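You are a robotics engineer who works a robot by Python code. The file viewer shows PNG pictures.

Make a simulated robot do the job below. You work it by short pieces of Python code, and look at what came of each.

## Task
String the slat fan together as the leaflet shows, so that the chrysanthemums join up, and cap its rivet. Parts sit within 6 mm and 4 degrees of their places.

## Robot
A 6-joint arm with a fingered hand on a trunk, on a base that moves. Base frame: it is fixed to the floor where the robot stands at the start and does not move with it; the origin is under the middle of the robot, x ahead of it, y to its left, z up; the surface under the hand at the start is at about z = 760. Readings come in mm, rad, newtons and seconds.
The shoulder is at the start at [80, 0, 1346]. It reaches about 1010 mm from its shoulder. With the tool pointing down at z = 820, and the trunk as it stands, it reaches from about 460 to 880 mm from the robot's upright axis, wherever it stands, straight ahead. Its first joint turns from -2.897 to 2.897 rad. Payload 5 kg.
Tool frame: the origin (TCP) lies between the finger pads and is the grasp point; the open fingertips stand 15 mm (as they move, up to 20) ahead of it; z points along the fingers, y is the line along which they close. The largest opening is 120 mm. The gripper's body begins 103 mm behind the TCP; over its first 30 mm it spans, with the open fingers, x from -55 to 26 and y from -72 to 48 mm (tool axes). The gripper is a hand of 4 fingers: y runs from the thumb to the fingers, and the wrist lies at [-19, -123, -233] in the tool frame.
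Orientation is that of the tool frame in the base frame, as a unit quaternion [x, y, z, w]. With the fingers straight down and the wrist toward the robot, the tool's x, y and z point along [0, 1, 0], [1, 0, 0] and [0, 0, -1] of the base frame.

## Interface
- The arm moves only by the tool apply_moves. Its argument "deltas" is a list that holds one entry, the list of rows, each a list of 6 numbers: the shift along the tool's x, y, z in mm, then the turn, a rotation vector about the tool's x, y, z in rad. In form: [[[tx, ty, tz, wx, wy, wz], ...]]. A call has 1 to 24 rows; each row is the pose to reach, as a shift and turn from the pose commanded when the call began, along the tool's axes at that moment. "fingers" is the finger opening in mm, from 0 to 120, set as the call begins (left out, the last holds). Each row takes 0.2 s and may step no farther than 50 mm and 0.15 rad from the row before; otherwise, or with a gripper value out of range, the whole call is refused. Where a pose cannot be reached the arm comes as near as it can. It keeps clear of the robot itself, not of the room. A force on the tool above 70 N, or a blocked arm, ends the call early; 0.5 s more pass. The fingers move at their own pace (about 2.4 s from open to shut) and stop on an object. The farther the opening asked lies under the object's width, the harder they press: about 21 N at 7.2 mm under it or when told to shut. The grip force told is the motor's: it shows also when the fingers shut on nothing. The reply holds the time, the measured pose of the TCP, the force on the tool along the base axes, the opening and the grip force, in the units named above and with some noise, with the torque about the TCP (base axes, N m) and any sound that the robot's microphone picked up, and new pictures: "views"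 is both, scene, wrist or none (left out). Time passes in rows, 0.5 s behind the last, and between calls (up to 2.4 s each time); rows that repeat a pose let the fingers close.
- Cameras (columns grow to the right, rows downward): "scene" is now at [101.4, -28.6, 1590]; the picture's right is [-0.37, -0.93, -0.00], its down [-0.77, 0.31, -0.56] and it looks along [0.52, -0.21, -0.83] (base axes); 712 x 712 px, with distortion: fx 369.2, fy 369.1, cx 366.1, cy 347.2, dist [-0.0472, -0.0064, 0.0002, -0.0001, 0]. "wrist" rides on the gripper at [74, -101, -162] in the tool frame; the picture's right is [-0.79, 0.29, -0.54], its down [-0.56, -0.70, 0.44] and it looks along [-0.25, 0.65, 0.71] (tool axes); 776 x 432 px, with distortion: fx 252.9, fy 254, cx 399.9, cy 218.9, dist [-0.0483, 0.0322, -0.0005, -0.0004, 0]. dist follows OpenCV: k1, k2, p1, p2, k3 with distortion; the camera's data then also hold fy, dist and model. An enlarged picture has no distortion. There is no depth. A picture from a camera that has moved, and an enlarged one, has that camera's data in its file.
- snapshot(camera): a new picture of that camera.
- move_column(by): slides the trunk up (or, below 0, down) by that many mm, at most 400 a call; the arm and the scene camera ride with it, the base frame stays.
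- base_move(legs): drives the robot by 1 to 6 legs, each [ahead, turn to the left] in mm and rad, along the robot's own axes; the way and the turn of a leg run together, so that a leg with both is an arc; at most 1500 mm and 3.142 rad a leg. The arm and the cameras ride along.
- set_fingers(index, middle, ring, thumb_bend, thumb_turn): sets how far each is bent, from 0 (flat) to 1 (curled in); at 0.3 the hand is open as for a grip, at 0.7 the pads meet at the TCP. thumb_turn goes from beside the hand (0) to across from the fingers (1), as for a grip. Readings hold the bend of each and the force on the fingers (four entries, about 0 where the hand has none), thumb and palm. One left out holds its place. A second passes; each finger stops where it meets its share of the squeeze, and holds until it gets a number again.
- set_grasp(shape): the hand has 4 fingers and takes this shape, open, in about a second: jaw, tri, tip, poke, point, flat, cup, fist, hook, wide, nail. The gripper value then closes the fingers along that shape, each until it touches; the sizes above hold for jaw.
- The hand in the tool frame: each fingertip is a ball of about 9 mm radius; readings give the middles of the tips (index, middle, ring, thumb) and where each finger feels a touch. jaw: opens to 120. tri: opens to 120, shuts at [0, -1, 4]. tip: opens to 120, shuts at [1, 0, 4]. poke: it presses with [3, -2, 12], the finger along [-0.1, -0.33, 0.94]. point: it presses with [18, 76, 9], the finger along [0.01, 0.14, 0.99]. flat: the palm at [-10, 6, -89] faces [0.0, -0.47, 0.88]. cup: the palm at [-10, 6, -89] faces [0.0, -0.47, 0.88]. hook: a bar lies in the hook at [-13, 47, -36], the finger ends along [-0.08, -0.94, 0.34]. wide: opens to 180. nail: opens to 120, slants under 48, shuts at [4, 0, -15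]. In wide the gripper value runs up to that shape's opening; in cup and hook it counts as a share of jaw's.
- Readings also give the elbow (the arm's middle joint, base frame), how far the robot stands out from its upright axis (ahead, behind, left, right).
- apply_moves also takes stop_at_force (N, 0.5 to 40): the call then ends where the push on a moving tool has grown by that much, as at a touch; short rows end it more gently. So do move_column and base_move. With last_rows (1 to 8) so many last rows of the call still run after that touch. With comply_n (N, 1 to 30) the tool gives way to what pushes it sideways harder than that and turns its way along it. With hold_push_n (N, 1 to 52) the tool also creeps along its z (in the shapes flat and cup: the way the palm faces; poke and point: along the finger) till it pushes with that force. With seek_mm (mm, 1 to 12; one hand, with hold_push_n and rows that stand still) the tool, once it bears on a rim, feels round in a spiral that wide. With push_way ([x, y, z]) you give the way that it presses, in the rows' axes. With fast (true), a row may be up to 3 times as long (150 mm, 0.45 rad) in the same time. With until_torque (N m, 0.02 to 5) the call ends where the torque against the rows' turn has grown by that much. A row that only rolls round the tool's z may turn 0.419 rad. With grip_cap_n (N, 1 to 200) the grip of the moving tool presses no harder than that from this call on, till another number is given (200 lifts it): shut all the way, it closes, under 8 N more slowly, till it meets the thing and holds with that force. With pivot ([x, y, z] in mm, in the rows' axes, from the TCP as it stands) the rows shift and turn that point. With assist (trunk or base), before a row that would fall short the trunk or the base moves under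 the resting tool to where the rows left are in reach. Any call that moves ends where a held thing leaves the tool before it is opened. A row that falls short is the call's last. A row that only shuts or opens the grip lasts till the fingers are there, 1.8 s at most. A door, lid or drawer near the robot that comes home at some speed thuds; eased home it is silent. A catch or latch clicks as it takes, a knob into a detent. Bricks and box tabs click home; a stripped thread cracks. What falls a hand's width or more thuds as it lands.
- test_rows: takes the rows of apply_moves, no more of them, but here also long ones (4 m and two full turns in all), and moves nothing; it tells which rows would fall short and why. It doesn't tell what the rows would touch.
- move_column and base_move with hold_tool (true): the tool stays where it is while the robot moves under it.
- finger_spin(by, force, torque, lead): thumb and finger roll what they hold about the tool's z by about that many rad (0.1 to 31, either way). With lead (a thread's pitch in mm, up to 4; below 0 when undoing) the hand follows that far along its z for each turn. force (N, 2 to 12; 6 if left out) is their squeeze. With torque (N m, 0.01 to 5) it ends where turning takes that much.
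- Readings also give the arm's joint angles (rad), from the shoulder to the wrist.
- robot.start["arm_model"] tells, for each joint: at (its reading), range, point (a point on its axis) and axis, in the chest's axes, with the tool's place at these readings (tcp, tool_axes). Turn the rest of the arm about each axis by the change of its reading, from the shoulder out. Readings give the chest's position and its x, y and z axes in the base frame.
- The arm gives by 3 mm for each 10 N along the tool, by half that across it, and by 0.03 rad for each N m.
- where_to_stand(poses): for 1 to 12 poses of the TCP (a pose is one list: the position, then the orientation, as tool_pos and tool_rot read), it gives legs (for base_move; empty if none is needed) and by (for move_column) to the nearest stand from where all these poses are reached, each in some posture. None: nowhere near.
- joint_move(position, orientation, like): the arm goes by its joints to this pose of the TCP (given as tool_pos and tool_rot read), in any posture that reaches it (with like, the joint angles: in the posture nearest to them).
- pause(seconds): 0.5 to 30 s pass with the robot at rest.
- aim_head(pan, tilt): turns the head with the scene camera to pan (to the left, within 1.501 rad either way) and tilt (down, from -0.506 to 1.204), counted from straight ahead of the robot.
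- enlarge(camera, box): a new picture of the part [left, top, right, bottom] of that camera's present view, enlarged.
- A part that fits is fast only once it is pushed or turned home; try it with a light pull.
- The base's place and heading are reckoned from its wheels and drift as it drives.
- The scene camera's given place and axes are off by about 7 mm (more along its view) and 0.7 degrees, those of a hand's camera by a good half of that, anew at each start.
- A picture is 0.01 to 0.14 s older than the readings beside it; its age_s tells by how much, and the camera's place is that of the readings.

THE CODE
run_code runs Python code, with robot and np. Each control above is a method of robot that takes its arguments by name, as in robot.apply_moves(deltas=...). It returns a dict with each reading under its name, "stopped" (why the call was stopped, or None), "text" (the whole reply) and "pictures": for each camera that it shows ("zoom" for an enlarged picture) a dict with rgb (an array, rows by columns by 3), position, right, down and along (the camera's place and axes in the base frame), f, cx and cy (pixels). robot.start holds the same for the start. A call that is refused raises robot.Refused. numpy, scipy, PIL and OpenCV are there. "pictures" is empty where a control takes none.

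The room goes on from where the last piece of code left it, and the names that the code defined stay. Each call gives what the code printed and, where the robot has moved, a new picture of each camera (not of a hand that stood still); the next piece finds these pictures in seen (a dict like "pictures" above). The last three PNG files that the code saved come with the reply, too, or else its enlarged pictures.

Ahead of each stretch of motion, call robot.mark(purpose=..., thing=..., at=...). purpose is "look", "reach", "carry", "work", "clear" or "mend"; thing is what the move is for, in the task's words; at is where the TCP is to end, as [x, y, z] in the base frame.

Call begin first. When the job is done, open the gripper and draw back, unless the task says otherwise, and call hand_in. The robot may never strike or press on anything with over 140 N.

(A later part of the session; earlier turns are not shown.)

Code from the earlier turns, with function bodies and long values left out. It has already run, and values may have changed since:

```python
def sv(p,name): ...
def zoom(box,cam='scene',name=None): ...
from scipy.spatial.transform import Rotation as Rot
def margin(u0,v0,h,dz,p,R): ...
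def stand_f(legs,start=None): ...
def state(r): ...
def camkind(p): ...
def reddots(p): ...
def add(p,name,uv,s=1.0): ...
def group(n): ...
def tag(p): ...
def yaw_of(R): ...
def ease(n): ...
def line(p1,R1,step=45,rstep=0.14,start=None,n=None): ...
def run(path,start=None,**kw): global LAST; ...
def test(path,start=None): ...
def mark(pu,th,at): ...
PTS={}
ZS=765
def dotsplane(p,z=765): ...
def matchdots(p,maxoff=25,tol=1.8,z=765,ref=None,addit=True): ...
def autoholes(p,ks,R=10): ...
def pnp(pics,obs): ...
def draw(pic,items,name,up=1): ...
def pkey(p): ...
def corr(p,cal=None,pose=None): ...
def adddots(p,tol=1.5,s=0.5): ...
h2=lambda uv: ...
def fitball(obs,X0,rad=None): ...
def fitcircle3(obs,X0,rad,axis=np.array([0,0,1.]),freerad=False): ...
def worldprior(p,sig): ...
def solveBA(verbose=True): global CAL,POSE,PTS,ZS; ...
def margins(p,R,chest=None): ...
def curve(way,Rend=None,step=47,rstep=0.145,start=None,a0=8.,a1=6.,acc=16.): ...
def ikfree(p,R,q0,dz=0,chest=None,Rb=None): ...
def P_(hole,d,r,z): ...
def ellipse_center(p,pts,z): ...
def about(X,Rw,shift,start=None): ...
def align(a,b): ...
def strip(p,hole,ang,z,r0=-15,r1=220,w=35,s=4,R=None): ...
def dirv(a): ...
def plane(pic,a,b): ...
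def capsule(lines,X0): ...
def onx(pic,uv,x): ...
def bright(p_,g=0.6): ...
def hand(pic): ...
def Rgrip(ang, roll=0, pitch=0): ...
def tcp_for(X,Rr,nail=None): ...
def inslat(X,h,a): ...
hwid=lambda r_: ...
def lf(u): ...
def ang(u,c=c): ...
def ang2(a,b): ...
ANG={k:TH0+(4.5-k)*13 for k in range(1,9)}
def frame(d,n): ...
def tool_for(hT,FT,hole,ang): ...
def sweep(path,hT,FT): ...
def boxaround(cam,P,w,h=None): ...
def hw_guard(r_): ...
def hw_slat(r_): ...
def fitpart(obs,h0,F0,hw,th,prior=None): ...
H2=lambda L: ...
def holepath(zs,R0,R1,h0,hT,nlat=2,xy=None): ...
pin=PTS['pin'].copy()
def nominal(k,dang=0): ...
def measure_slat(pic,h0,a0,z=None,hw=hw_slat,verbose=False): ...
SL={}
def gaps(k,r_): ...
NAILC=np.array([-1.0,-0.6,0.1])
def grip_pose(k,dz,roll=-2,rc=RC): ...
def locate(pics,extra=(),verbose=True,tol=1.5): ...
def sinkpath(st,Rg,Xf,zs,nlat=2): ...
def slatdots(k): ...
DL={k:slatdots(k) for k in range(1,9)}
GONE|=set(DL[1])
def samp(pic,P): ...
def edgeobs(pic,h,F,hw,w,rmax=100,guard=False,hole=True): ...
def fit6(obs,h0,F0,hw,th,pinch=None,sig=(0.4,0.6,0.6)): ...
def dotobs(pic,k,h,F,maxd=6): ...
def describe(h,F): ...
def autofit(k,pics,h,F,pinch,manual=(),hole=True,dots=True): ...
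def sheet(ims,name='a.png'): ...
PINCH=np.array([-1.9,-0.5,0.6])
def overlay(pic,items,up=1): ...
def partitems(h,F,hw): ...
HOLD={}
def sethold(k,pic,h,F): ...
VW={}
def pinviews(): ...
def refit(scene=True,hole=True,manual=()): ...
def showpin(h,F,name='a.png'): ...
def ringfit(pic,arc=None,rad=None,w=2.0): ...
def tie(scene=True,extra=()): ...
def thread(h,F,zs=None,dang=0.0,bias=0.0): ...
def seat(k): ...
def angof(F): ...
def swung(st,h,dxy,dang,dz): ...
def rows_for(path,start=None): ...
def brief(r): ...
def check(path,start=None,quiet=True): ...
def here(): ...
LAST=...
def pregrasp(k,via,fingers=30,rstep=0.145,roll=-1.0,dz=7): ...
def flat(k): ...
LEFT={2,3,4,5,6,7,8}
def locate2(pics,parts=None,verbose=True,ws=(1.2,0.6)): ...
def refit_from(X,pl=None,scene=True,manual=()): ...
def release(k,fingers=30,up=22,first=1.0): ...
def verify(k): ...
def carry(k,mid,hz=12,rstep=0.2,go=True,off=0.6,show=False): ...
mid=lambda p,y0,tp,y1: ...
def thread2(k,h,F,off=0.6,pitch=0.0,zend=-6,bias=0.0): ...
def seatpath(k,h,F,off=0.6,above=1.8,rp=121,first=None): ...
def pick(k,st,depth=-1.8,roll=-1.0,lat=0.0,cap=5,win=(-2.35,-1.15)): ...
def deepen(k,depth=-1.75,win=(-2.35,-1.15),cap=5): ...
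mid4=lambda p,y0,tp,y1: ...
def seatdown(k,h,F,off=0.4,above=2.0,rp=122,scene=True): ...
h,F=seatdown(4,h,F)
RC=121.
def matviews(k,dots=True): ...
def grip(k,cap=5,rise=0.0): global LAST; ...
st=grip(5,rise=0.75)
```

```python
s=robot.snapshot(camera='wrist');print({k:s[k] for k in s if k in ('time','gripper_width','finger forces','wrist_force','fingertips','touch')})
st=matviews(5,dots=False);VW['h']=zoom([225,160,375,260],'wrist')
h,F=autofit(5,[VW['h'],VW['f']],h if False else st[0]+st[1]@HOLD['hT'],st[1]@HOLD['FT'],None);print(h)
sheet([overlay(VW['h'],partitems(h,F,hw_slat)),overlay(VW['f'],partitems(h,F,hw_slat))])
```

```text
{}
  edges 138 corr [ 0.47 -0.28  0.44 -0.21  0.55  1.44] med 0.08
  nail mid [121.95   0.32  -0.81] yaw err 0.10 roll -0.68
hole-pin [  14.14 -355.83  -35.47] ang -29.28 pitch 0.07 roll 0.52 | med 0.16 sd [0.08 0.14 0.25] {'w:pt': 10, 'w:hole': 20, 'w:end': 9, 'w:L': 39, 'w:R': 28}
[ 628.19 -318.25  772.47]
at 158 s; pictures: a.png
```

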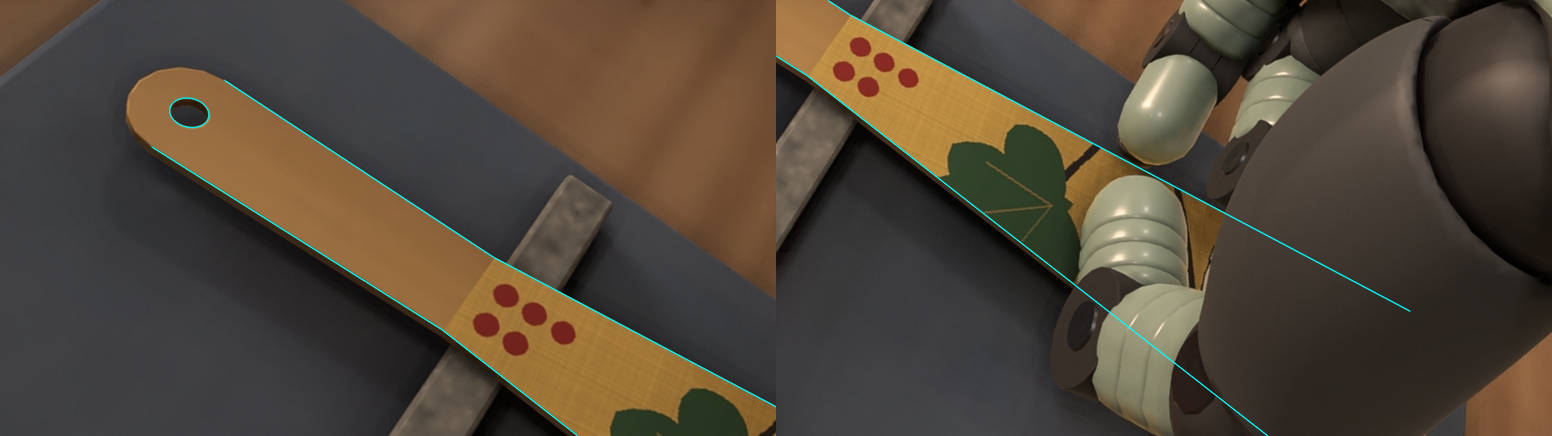

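```python
SL[5]=(np.r_[h[:2],ZS],np.degrees(np.arctan2(F[1,0],F[0,0])))
p,R=st;tp,Rg=grip_pose(5,5,0.1,RC)
path=[(p+[0,0,4],R),(np.r_[(p[:2]+tp[:2])/2,tp[2]],Rg),(tp,Rg)]
mark('mend','slat 5',tp);run(path,start=st,fingers=33.5)
def refind(k):
    st=matviews(k,dots=False);VW['h']=zoom([225,160,375,260],'wrist')
    h,F=autofit(k,[VW['h'],VW['f']],*flat(k),None);print('  moved',h-SL[k][0])
    # keep the slat flat at its known height: slide the fit along the sight line
    c=corr(VW['h'])['position'];P=[c+(X-c)*(ZS-c[2])/(X[2]-c[2]) for X in (h,h+110*F[:,0])]
    SL[k]=(P[0],np.degrees(np.arctan2(*(P[1]-P[0])[1::-1])));print(SL[k],inslat(st[0]+st[1]@NAILC,*SL[k]))
    sheet([overlay(VW['h'],partitems(*flat(k),hw_slat)),overlay(VW['f'],partitems(*flat(k),hw_slat))]);return st
st=refind(5)
```

```text
t 158.7 pos [732.9, -378.0, 776.4] yaw 60.5 F [-0.2, -0.3, -0.7] w 33.3 ff [0.0, 0.1] chest 1296.1 q6 -1.606 []
  edges 150 corr [ 0.99  0.17  1.14 -0.51  0.61  2.24] med 0.09
  nail mid [121.48  -0.98   4.46] yaw err -0.39 roll -0.22
hole-pin [  13.54 -357.01  -35.39] ang -29.13 pitch -0.02 roll 0.45 | med 0.15 sd [0.08 0.16 0.27] {'w:pt': 10, 'w:hole': 20, 'w:end': 9, 'w:L': 39, 'w:R': 29}
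  moved [-0.6  -1.18 -0.42]
(array([ 627.57, -319.7 ,  772.96]), np.float64(-29.14171804170895)) [121.31   0.29   4.46]
at 159 s; pictures: scene, wrist, a.png
```

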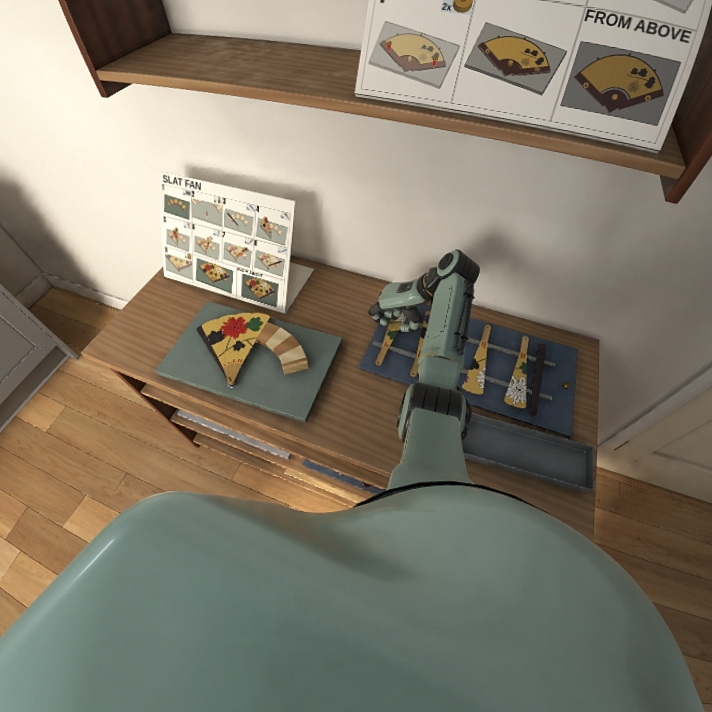

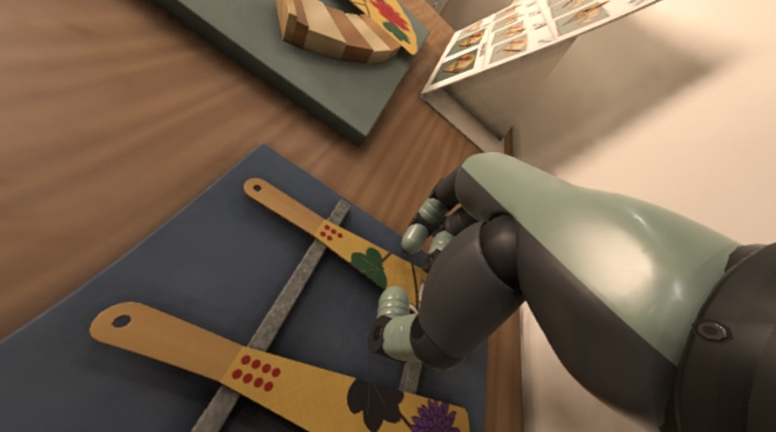

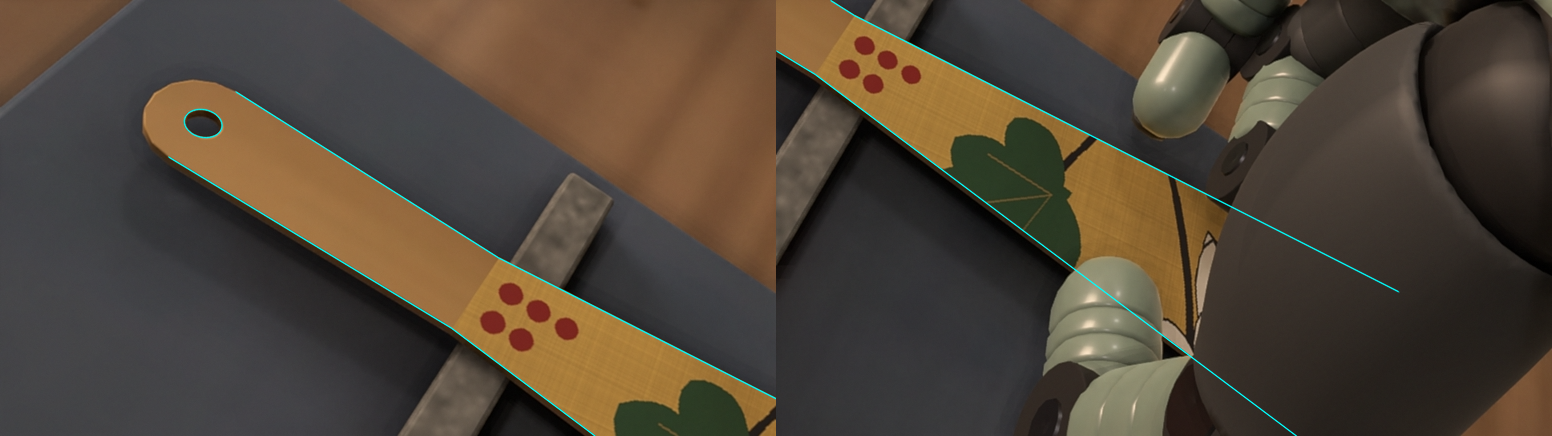

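```python
def depthfit(k,show=True):
    VW['f']=zoom([345,215,475,335],'wrist');VW['h']=zoom([225,160,375,260],'wrist');p,R=hand(VW['f'])
    h,F=autofit(k,[VW['h'],VW['f']],*flat(k),None);q=F.T@(p+R@PINCH-h);print('  pinch by slat fit',q)
    if show: sheet([overlay(VW['h'],partitems(h,F,hw_slat)),overlay(VW['f'],partitems(h,F,hw_slat))])
    return q
q=depthfit(5,False);p,R=st;D=q[2]+2.9;print(D)
path=[(p+[0,0,-d],R) for d in (2,D-3,D-1,D)]
mark('reach','slat 5',path[-1][0]);run(path,start=st,stop_at_force=2.5)
st=matviews(5,dots=False);q=depthfit(5)
```

```text
hole-pin [  13.54 -357.01  -35.39] ang -29.14 pitch -0.01 roll 0.45 | med 0.15 sd [0.08 0.16 0.27] {'w:pt': 10, 'w:hole': 20, 'w:end': 9, 'w:L': 39, 'w:R': 29}
  pinch by slat fit [122.32   0.16   4.39]
7.292298864789899
t 159.8 pos [732.9, -377.0, 769.2] yaw 60.5 F [-0.7, -0.3, 0.0] w 33.3 ff [0.0, 0.1] chest 1296.1 q6 -1.59 []
  edges 149 corr [-0.04  0.08  0.19 -0.39  0.13  1.78] med 0.09
  nail mid [120.44   0.24  -2.47] yaw err -0.52 roll -0.23
hole-pin [  13.52 -357.    -35.38] ang -29.15 pitch 0.08 roll 0.36 | med 0.17 sd [0.08 0.16 0.26] {'w:pt': 10, 'w:hole': 20, 'w:end': 9, 'w:L': 37, 'w:R': 30}
  pinch by slat fit [121.48   0.09  -2.73]
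at 160 s; pictures: scene, wrist, a.png
```

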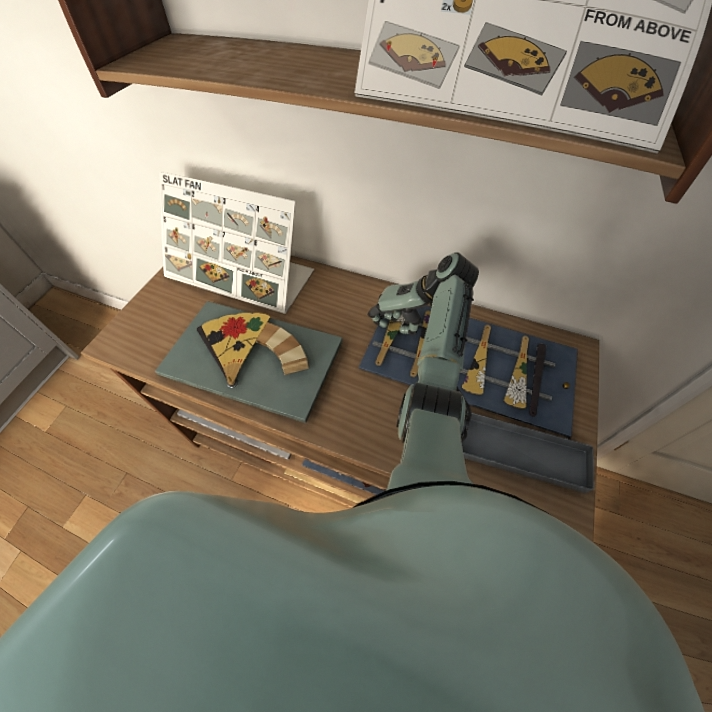

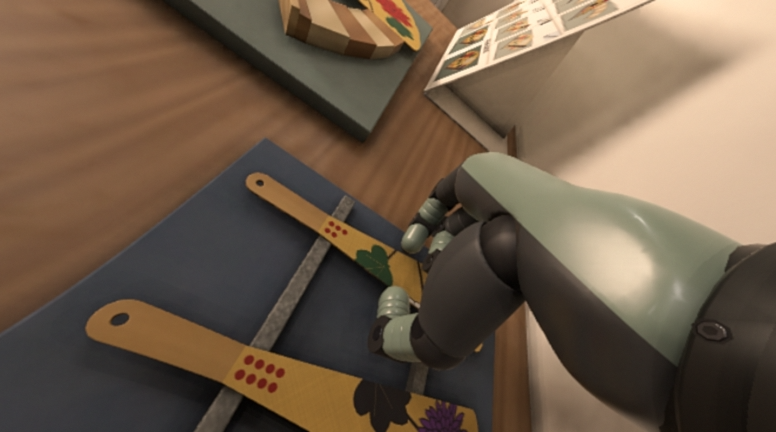

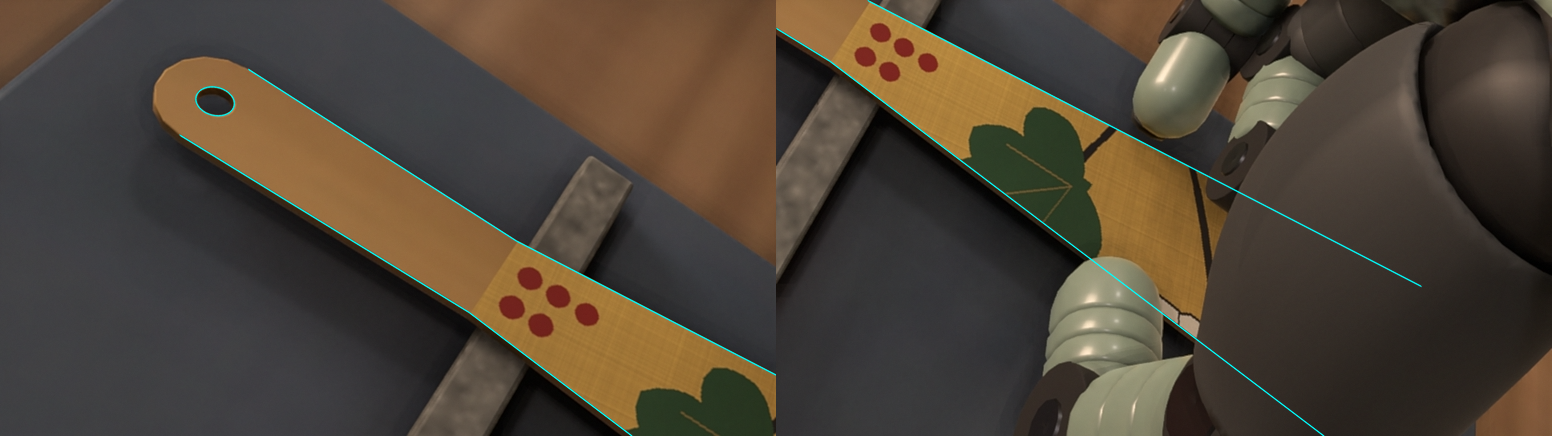

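```python
st=grip(5)
```

```text
t 160.9 pos [732.7, -376.9, 769.4] yaw 60.5 F [-0.5, 0.2, -0.4] w 26.1 ff [4.1, 4.2] chest 1296.1 q6 -1.59 ['mean force: [0.01, -0.33, 0.15]', 'touch: [[-2.3, 15.9, -7.2], -, -, [-2.6, -16.9, -7.1]]']
[3.6, 21.9, -15.4] [3.6, -23.7, -15.9]
  edges 149 corr [-0.    0.13  0.23 -0.47  0.24  1.7 ] med 0.08
  nail mid [120.24   0.19  -2.27] yaw err -0.53 roll -0.23
hole-pin [  13.82 -355.89  -35.34] ang -29.96 pitch 0.09 roll 0.25 | med 0.16 sd [0.08 0.14 0.24] {'w:pt': 10, 'w:hole': 20, 'w:end': 9, 'w:L': 37, 'w:R': 30}
  in hand [119.67  -0.55  -1.46] pinch [121.56   0.64  -2.61]
at 161 s; pictures: scene, wrist, a.png
```

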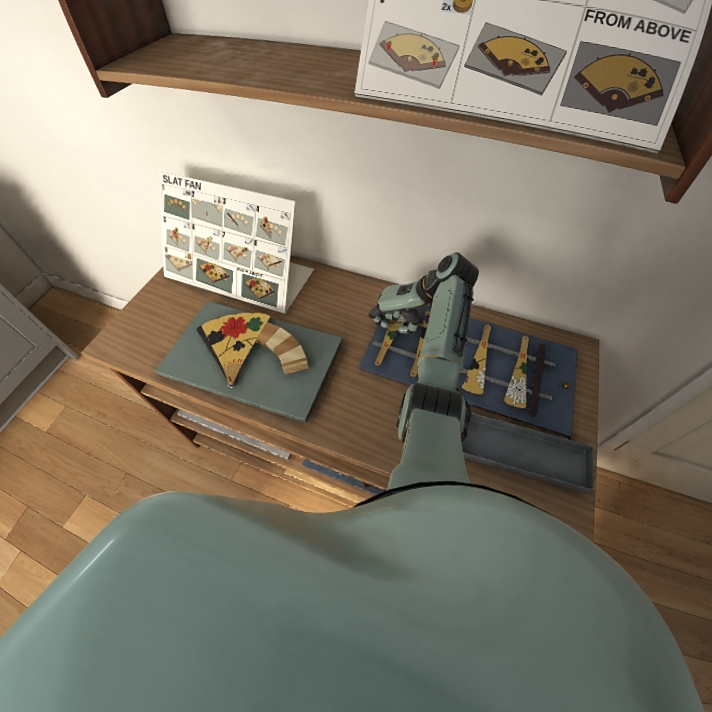

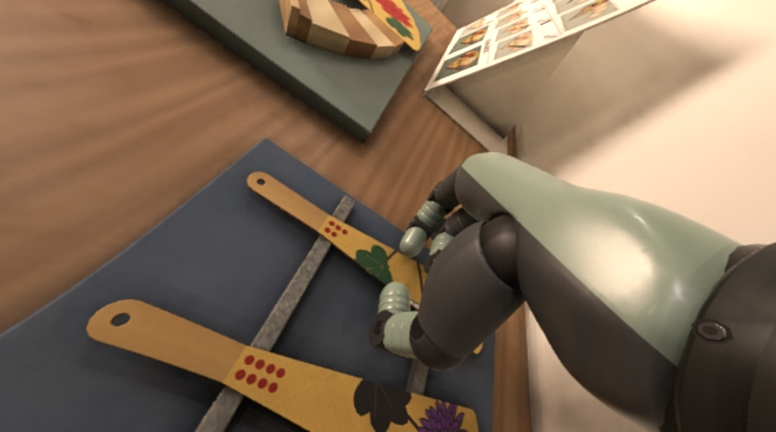

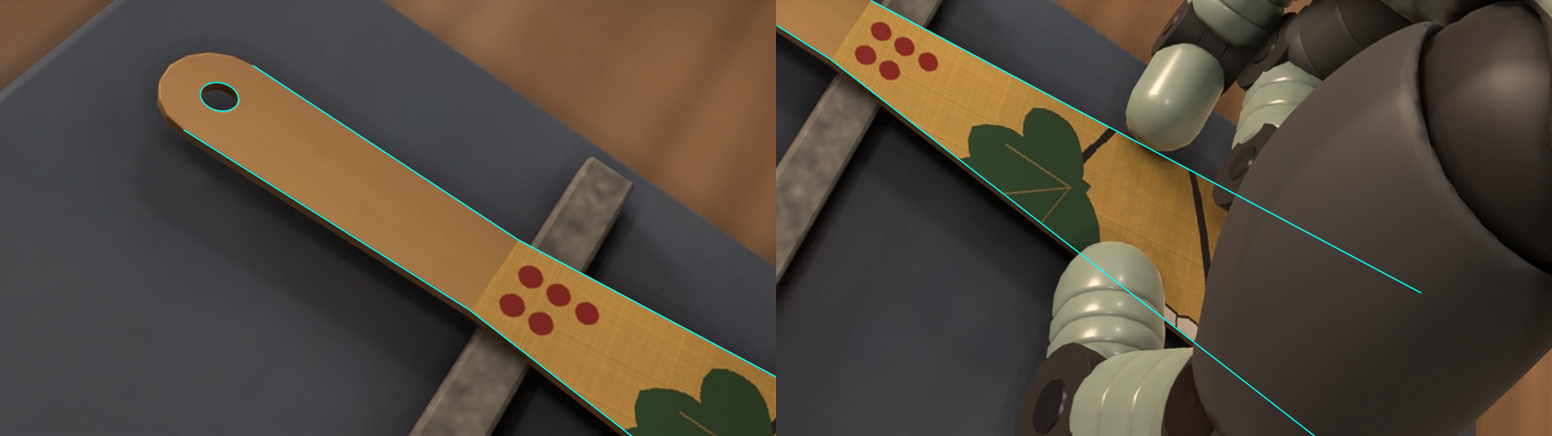

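```python
def assume(dp):
    Ry=Rot.from_rotvec(np.radians(-dp)*HOLD['FT'][:,1]).as_matrix()
    HOLD['hT']=PINCH+Ry@(HOLD['hT']-PINCH);HOLD['FT']=Ry@HOLD['FT'];print('assumed',HOLD['hT'])
assume(-3)
mid5=lambda p,y0,tp,y1:[(p[0]-8,p[1]+35,p[2]+42,y0),(690,-190,830,59),(703,-80,829,58)]
r=carry(5,mid5,hz=10,rstep=0.145,off=0.4)
if r: h,F=r
```

```text
assumed [119.39  -0.6   -7.82]
12 rows; min margins [ 60.71   0.29 944.51] [0 4 6]
t 163.8 pos [715.8, -24.8, 814.5] yaw 58.3 F [-0.5, 0.3, -0.1] w 25.5 ff [4.1, 4.1] chest 1296.1 q6 -1.463 ['touch: [[-2.1, 15.6, -6.4], -, -, [-1.7, -16.9, -7.3]]']
  ring a [1.19 1.04] 28 0.05   ring s [ 0.03 -0.07] 35 0.05 
hole-pin [-2.36 -1.67 11.07] ang -31.12 pitch -0.86 roll -0.30 | med 0.24 sd [0.06 0.14 0.21] {'w:pt': 5, 's:pt': 5, 'w:hole': 40, 'w:end': 18, 'w:L': 16, 'w:R': 30, 's:hole': 20, 's:end': 9, 's:R': 20, 's:L': 5}
  in hand [118.81  -2.7   -9.79] was [119.39  -0.6   -7.82] pinch [121.14   1.    -3.04]
scene crop origin 32 144 pred pin w [417.76 181.66] s [292.31 444.4 ]
at 164 s; pictures: scene, wrist, a.png
```

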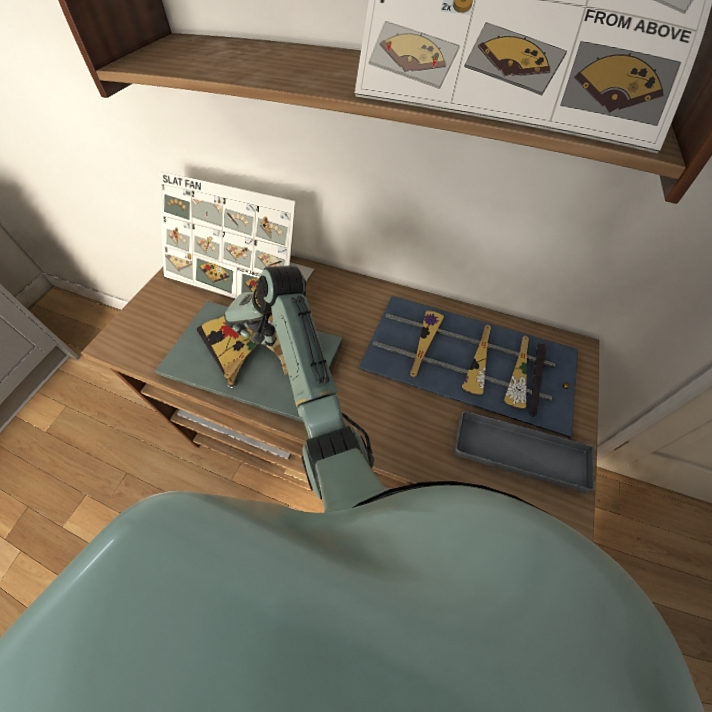

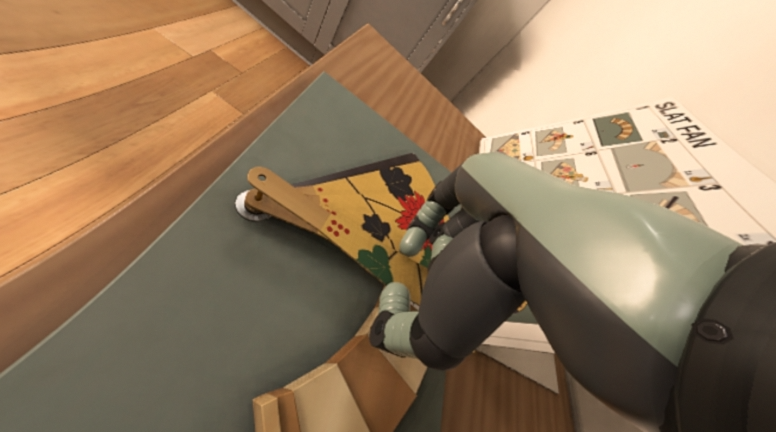

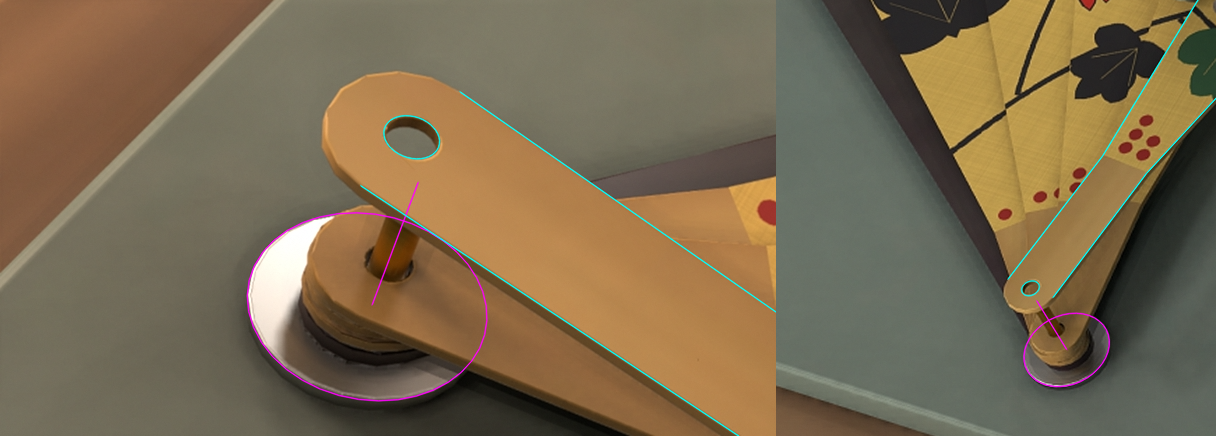

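```python
def totip(k,h,F,off=0.4,pitch=None,zend=1.2,scene=True):
    sethold(k,VW['a'],h,F);st=hand(VW['a']);p,R=st;hT=R.T@(h-p);z0=(h-pin)[2]
    a=np.degrees(np.arctan2(F[1,0],F[0,0]));pit=np.degrees(np.arcsin(F[2,0]));dp=0 if pitch is None else pit-pitch
    Rt=Rot.from_rotvec([0,0,np.radians(ANG[k]+off-a)]).as_matrix()@Rot.from_rotvec(np.radians(dp)*dirv(a+90)).as_matrix()@R
    n=max(1,int(np.ceil((z0-4.5)/5)));zs=list(np.linspace(z0,min(4.5,z0),n+1)[1:])+[min(3.2,z0),zend]
    path=holepath(zs,R,Rt,h,hT,nlat=max(n,1)+(1 if n==1 else 0))
    mark('carry','slat %d'%k if k<9 else 'second guard',path[-1][0]);run(path,start=st,stop_at_force=2.5)
    pinviews();tie(scene=scene);h,F=refit(scene=scene);showpin(h,F);return h,F
h,F=totip(5,h,F,pitch=0)
```

```text
t 164.9 pos [716.3, -23.8, 805.8] yaw 57.8 F [0.0, -0.5, -0.3] w 25.5 ff [4.1, 4.0] chest 1296.1 q6 -1.431 ['touch: [[-1.9, 16.2, -7.0], -, -, [-2.7, -17.4, -6.8]]']
  ring a [1.71 1.71] 27 0.05   ring s [-0.04 -0.05] 35 0.05 
hole-pin [-0.5  -1.11  2.54] ang -31.73 pitch -0.10 roll 0.43 | med 0.25 sd [0.06 0.13 0.2 ] {'w:pt': 5, 's:pt': 5, 'w:hole': 40, 'w:end': 18, 'w:L': 8, 'w:R': 29, 's:hole': 20, 's:end': 8, 's:R': 20, 's:L': 8}
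  in hand [118.99  -2.15  -9.23] was [118.81  -2.7   -9.79] pinch [121.27   0.6   -2.21]
scene crop origin 32 144 pred pin w [426.08 170.99] s [292.31 444.33]
at 165 s; pictures: scene, wrist, a.png
```

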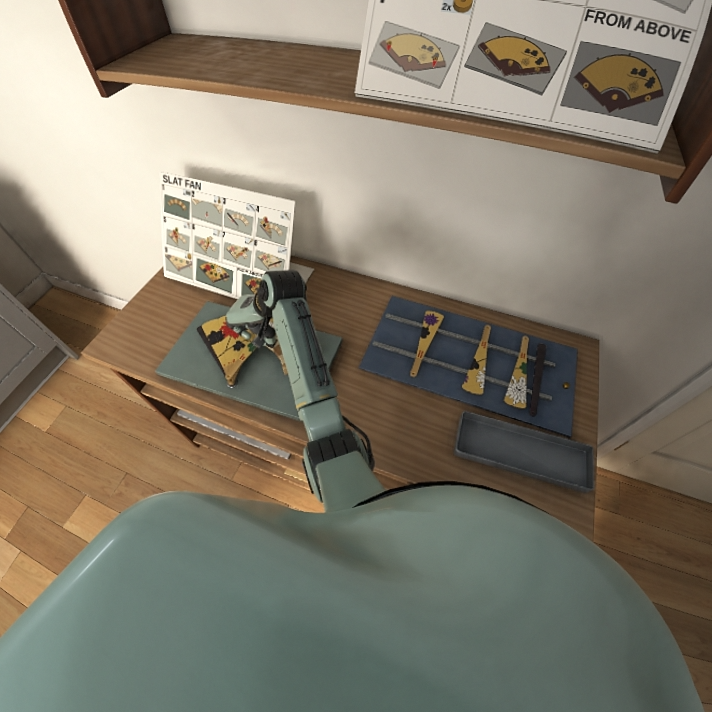

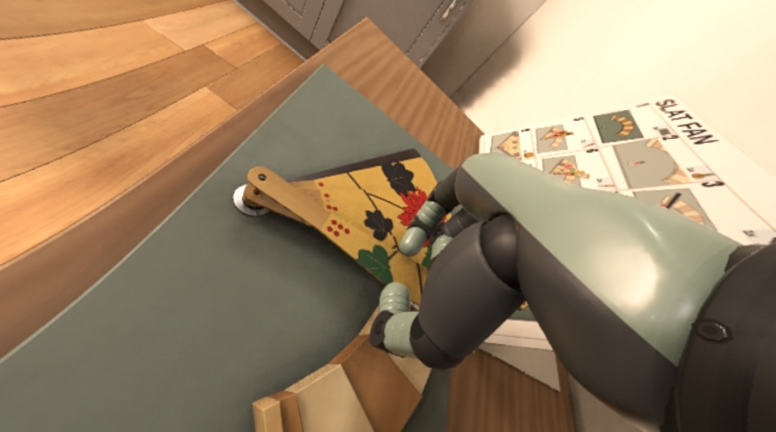

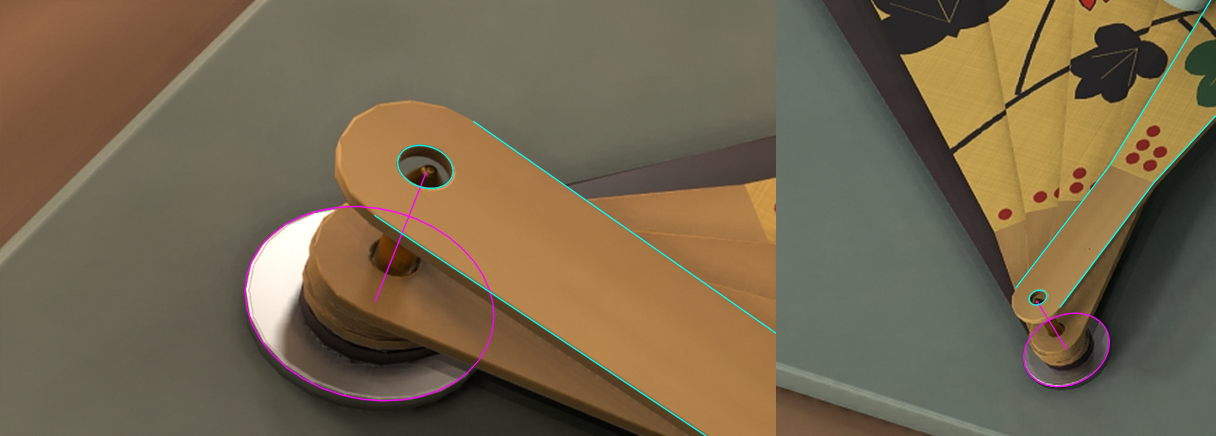

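```python
def overtip(k,h,F,zend=-6,scene=True):
    sethold(k,VW['a'],h,F);st=hand(VW['a']);p,R=st;z0=(h-pin)[2]
    zs=[z0-0.4]+list(np.linspace(z0-0.4,zend,4)[1:]);path=holepath(zs,R,R,h,R.T@(h-p),nlat=1)
    mark('carry','slat %d'%k if k<9 else 'second guard',path[-1][0]);run(path,start=st,stop_at_force=2.5)
    pinviews();tie(scene=scene);h,F=refit(scene=scene,hole=False);showpin(h,F);return h,F
h,F=overtip(5,h,F)
```

```text
t 166.0 pos [717.8, -24.4, 797.2] yaw 57.8 F [-0.4, 0.4, -0.4] w 25.5 ff [4.0, 4.0] chest 1296.1 q6 -1.408 ['touch: [[-1.2, 16.3, -6.0], -, -, [-1.5, -17.5, -7.3]]']
  ring a [0.45 0.43] 25 0.05   ring s [ 0.08 -0.07] 35 0.05 
hole-pin [ 0.05  0.59 -6.13] ang -31.82 pitch 0.02 roll 0.43 | med 0.17 sd [0.09 0.16 0.26] {'w:pt': 5, 's:pt': 5, 'w:end': 18, 'w:L': 14, 'w:R': 27, 's:end': 9, 's:R': 20, 's:L': 14}
  in hand [118.93  -2.32  -9.57] was [118.99  -2.15  -9.23] pinch [121.23   0.94  -2.85]
scene crop origin 32 144 pred pin w [411.82 175.7 ] s [292.38 444.4 ]
at 166 s; pictures: scene, wrist, a.png
```

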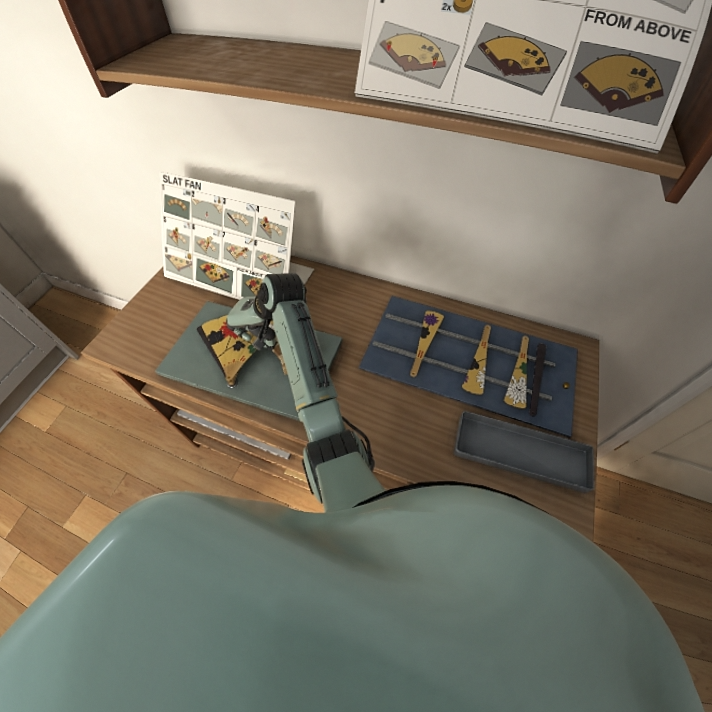

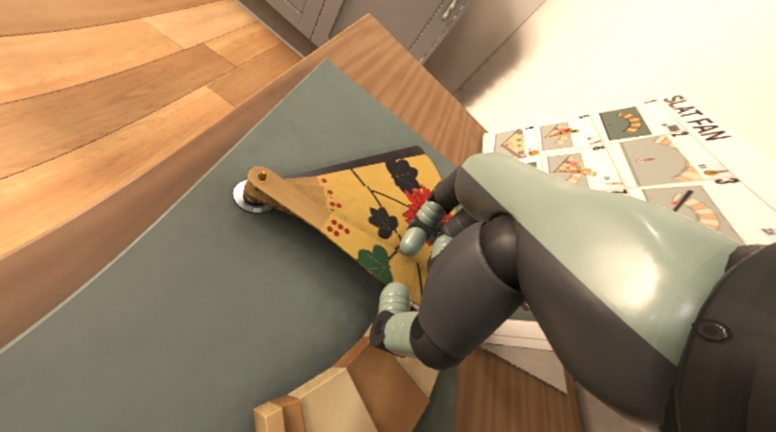

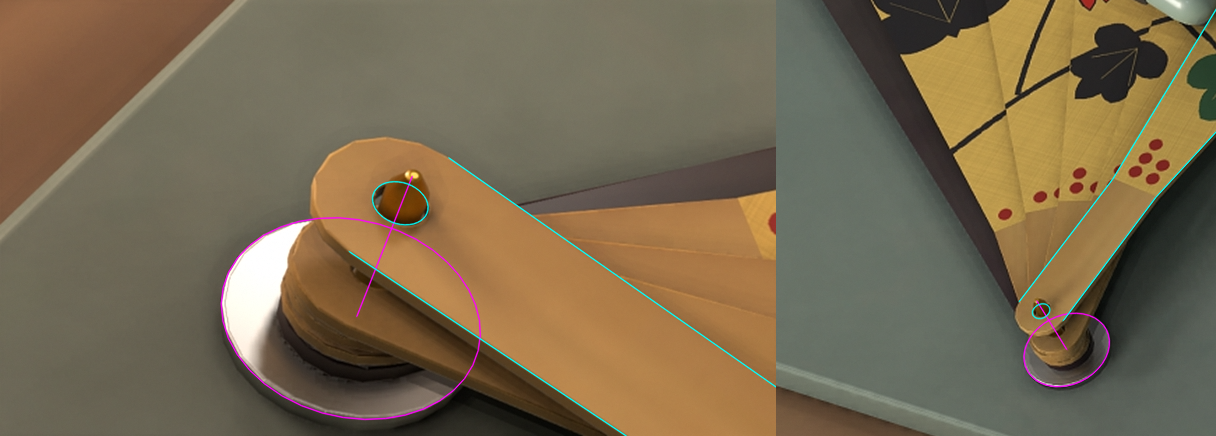

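```python
h,F=seatdown(5,h,F,off=0.35,rp=121)
```

```text
down [2.5 4.9 6.9 8.4] dang -0.18
4 rows; min margins [131.84   0.6  953.08] [3 0 3]
t 167.7 pos [716.6, -23.6, 789.8] yaw 57.8 F [-0.3, 0.7, 0.7] w 25.5 ff [4.9, 4.4] chest 1296.1 q6 -1.389 ['touch: [[-1.1, 16.3, -7.4], -, -, [-1.9, -17.7, -7.0]]', "stopped in row 4: the force on the tool changed by as much as was asked; the commanded pose now lies on the row's line, as far along as the tool got"]
  ring a [0.18 0.53] 24 0.05   ring s [0.03 0.01] 35 0.05 
hole-pin [  0.15  -0.04 -13.13] ang -32.14 pitch -0.37 roll 0.51 | med 0.29 sd [0.1  0.17 0.28] {'w:pt': 5, 's:pt': 5, 'w:end': 14, 'w:L': 3, 'w:R': 25, 's:end': 9, 's:L': 8, 's:R': 20}
  in hand [118.85  -2.1  -11.08] was [118.93  -2.32  -9.57] pinch [121.26   1.29  -3.51]
scene crop origin 32 144 pred pin w [413.24 170.17] s [292.27 444.3 ]
seat -16.49496087386865 pinch above seat 2.5890252159529155
at 168 s; pictures: scene, wrist, a.png
```

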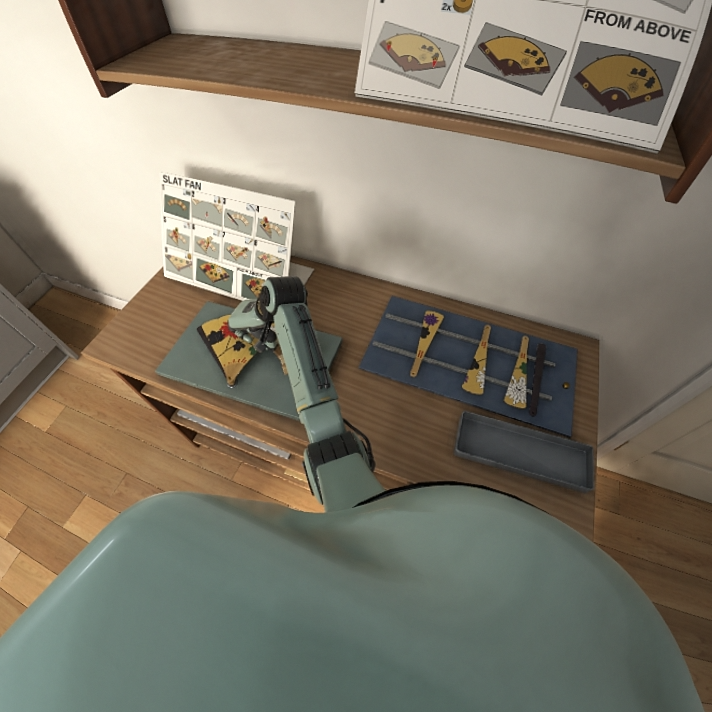

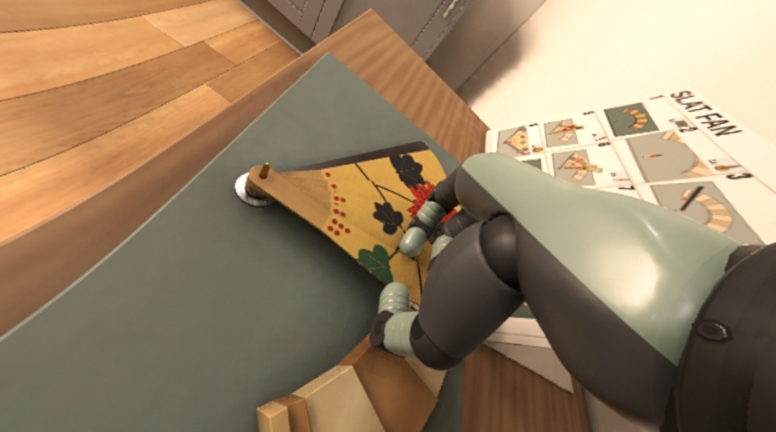

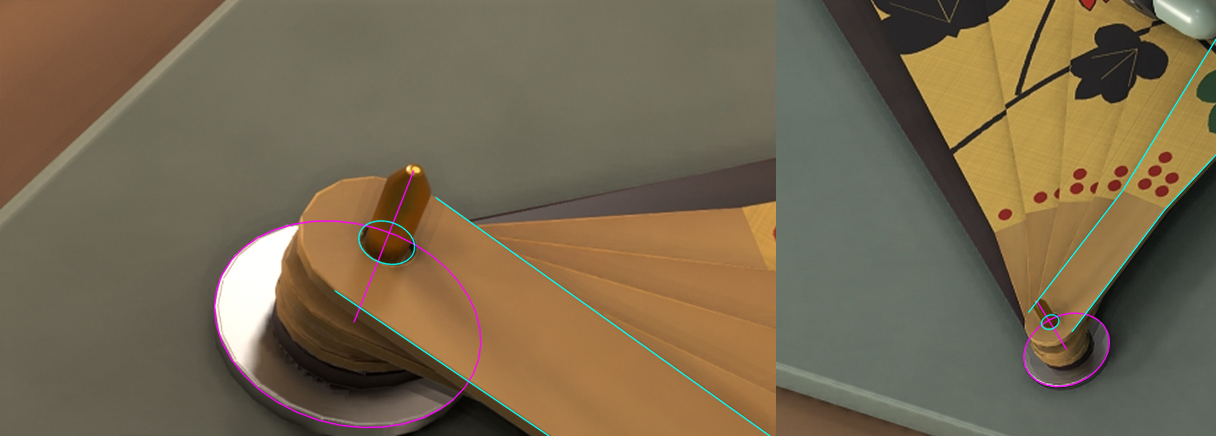

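```python
release(5,fingers=31,first=0.6);verify(5)
```

```text
t 169.7 pos [716.3, -24.1, 810.6] yaw 57.8 F [-0.8, -0.3, 0.3] w 31.6 ff [0.0, 0.1] chest 1296.1 q6 -1.442 []
  ring a [ 1.25 -0.45] 26 0.05   ring s [0.09 0.08] 34 0.05 
hole-pin [ -0.07  -0.09 -16.42] ang -32.39 pitch 1.05 roll -0.86 | med 0.15 sd [0.17 0.24 0.49] {'w:pt': 5, 's:pt': 5, 'w:end': 8, 'w:R': 20, 'w:L': 2, 's:end': 9, 's:L': 3, 's:R': 20}
  nominal z -16.49496087386865 ang -32.35
at 170 s; pictures: scene, wrist, a.png, b.png
```

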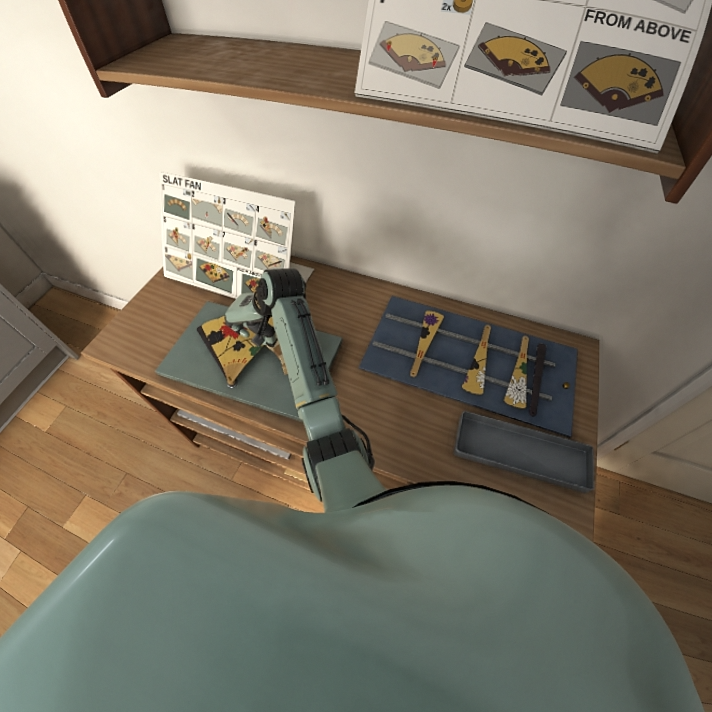

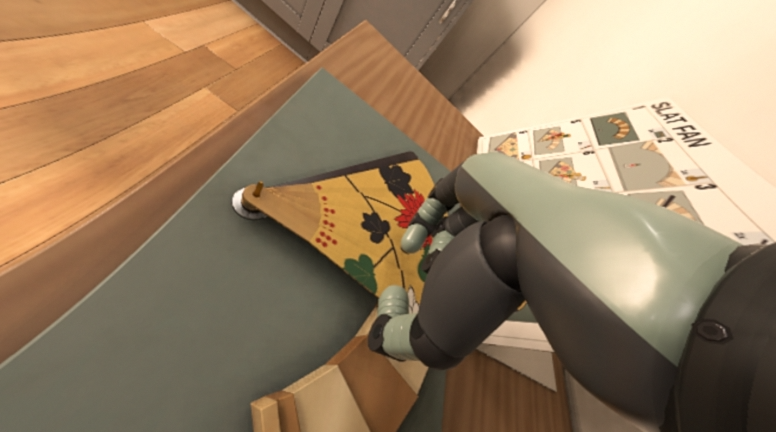

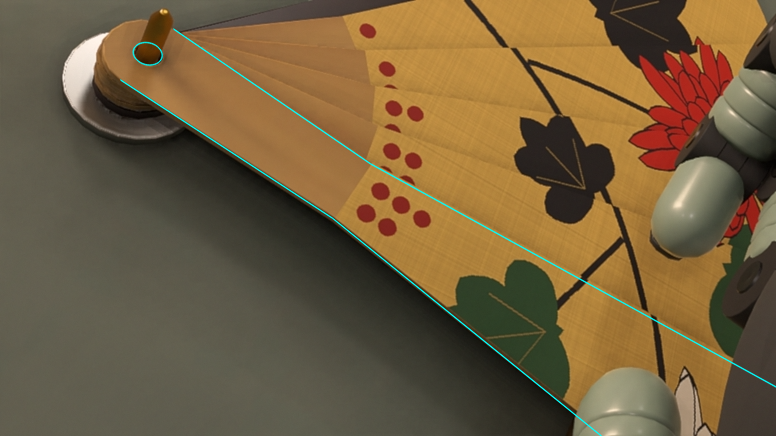

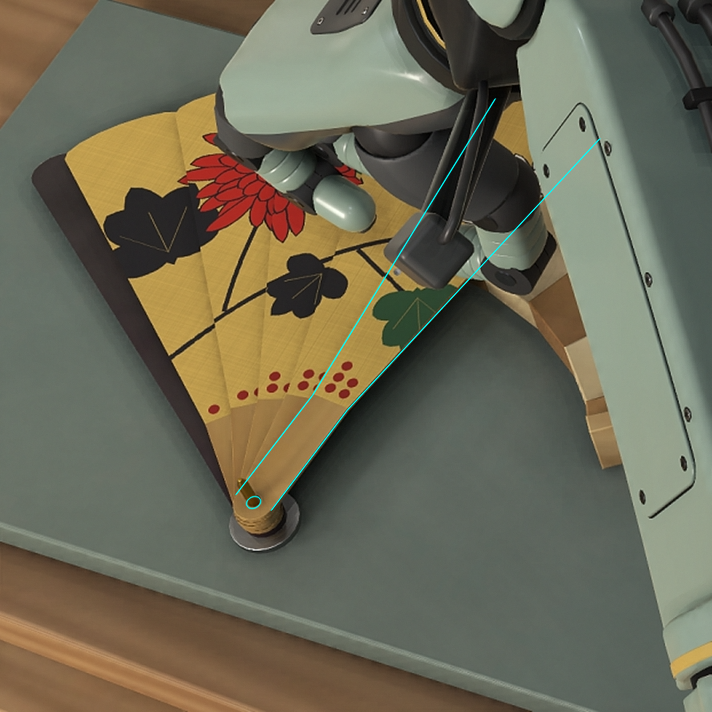

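```python
print(inslat(PTS['gA'],*SL[6]))
st=here();tp,Rg=grip_pose(6,8,-0.2,RC)
via=[(698,-70,826,46),(645,-230,828,0),(600,-440,820,-62),(549,-630,798,-112)]
path=curve(via+[(tp[0],tp[1],tp[2],SL[6][1]+90-360)],Rend=Rg,start=st,rstep=0.16);check(path)
path=curve(via+[(tp[0],tp[1],tp[2],SL[6][1]+90-360)],Rend=Rg,start=st,rstep=0.18);check(path)
print(robot.test_rows(deltas=[rows_for(path,st)])['text'][:60])
st=pregrasp(6,via,fingers=31,rstep=0.18,roll=-0.2,dz=8)
q=depthfit(6)
z=zoom(boxaround('scene',pin+150*dirv(-35)+[0,0,-15],80));sv({'rgb':overlay(z,partitems(*nominal(5),hw_slat))},'b.png');sv(z,'c.png')
```

```text
[211.51  43.33   1.29]
23 rows; min margins [125.57   0.21 899.33] [22 20 10]
21 rows; min margins [125.57   0.21 899.33] [20 18  9]
every row is in reach
fingertips at the last pose, as now be
21 rows; min margins [125.57   0.21 899.33] [20 18  9]
t 174.4 pos [541.0, -659.0, 782.5] yaw -118.9 F [-0.2, -0.1, -0.3] w 31.8 ff [0.1, 0.1] chest 1295.4 q6 -1.777 []
[3.6, 25.2, -14.7] [2.1, -26.5, -15.8]
w n 26 corr [ 1.39  1.12  1.15 -1.08  0.51 -1.01] rms 0.23
  edges 269 corr [ 1.83  1.2   1.25 -1.05 -1.16 -2.08] med 0.10
  nail mid [127.27   1.62  10.68] yaw err -0.25 roll -0.25
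hole-pin [  34.76 -753.41  -34.28] ang 151.43 pitch -0.33 roll 0.14 | med 0.19 sd [0.08 0.14 0.26] {'w:pt': 12, 'w:hole': 20, 'w:end': 9, 'w:L': 27, 'w:R': 31}
  pinch by slat fit [127.81   1.87  10.21]
at 174 s; pictures: scene, wrist, a.png, b.png, c.png
```

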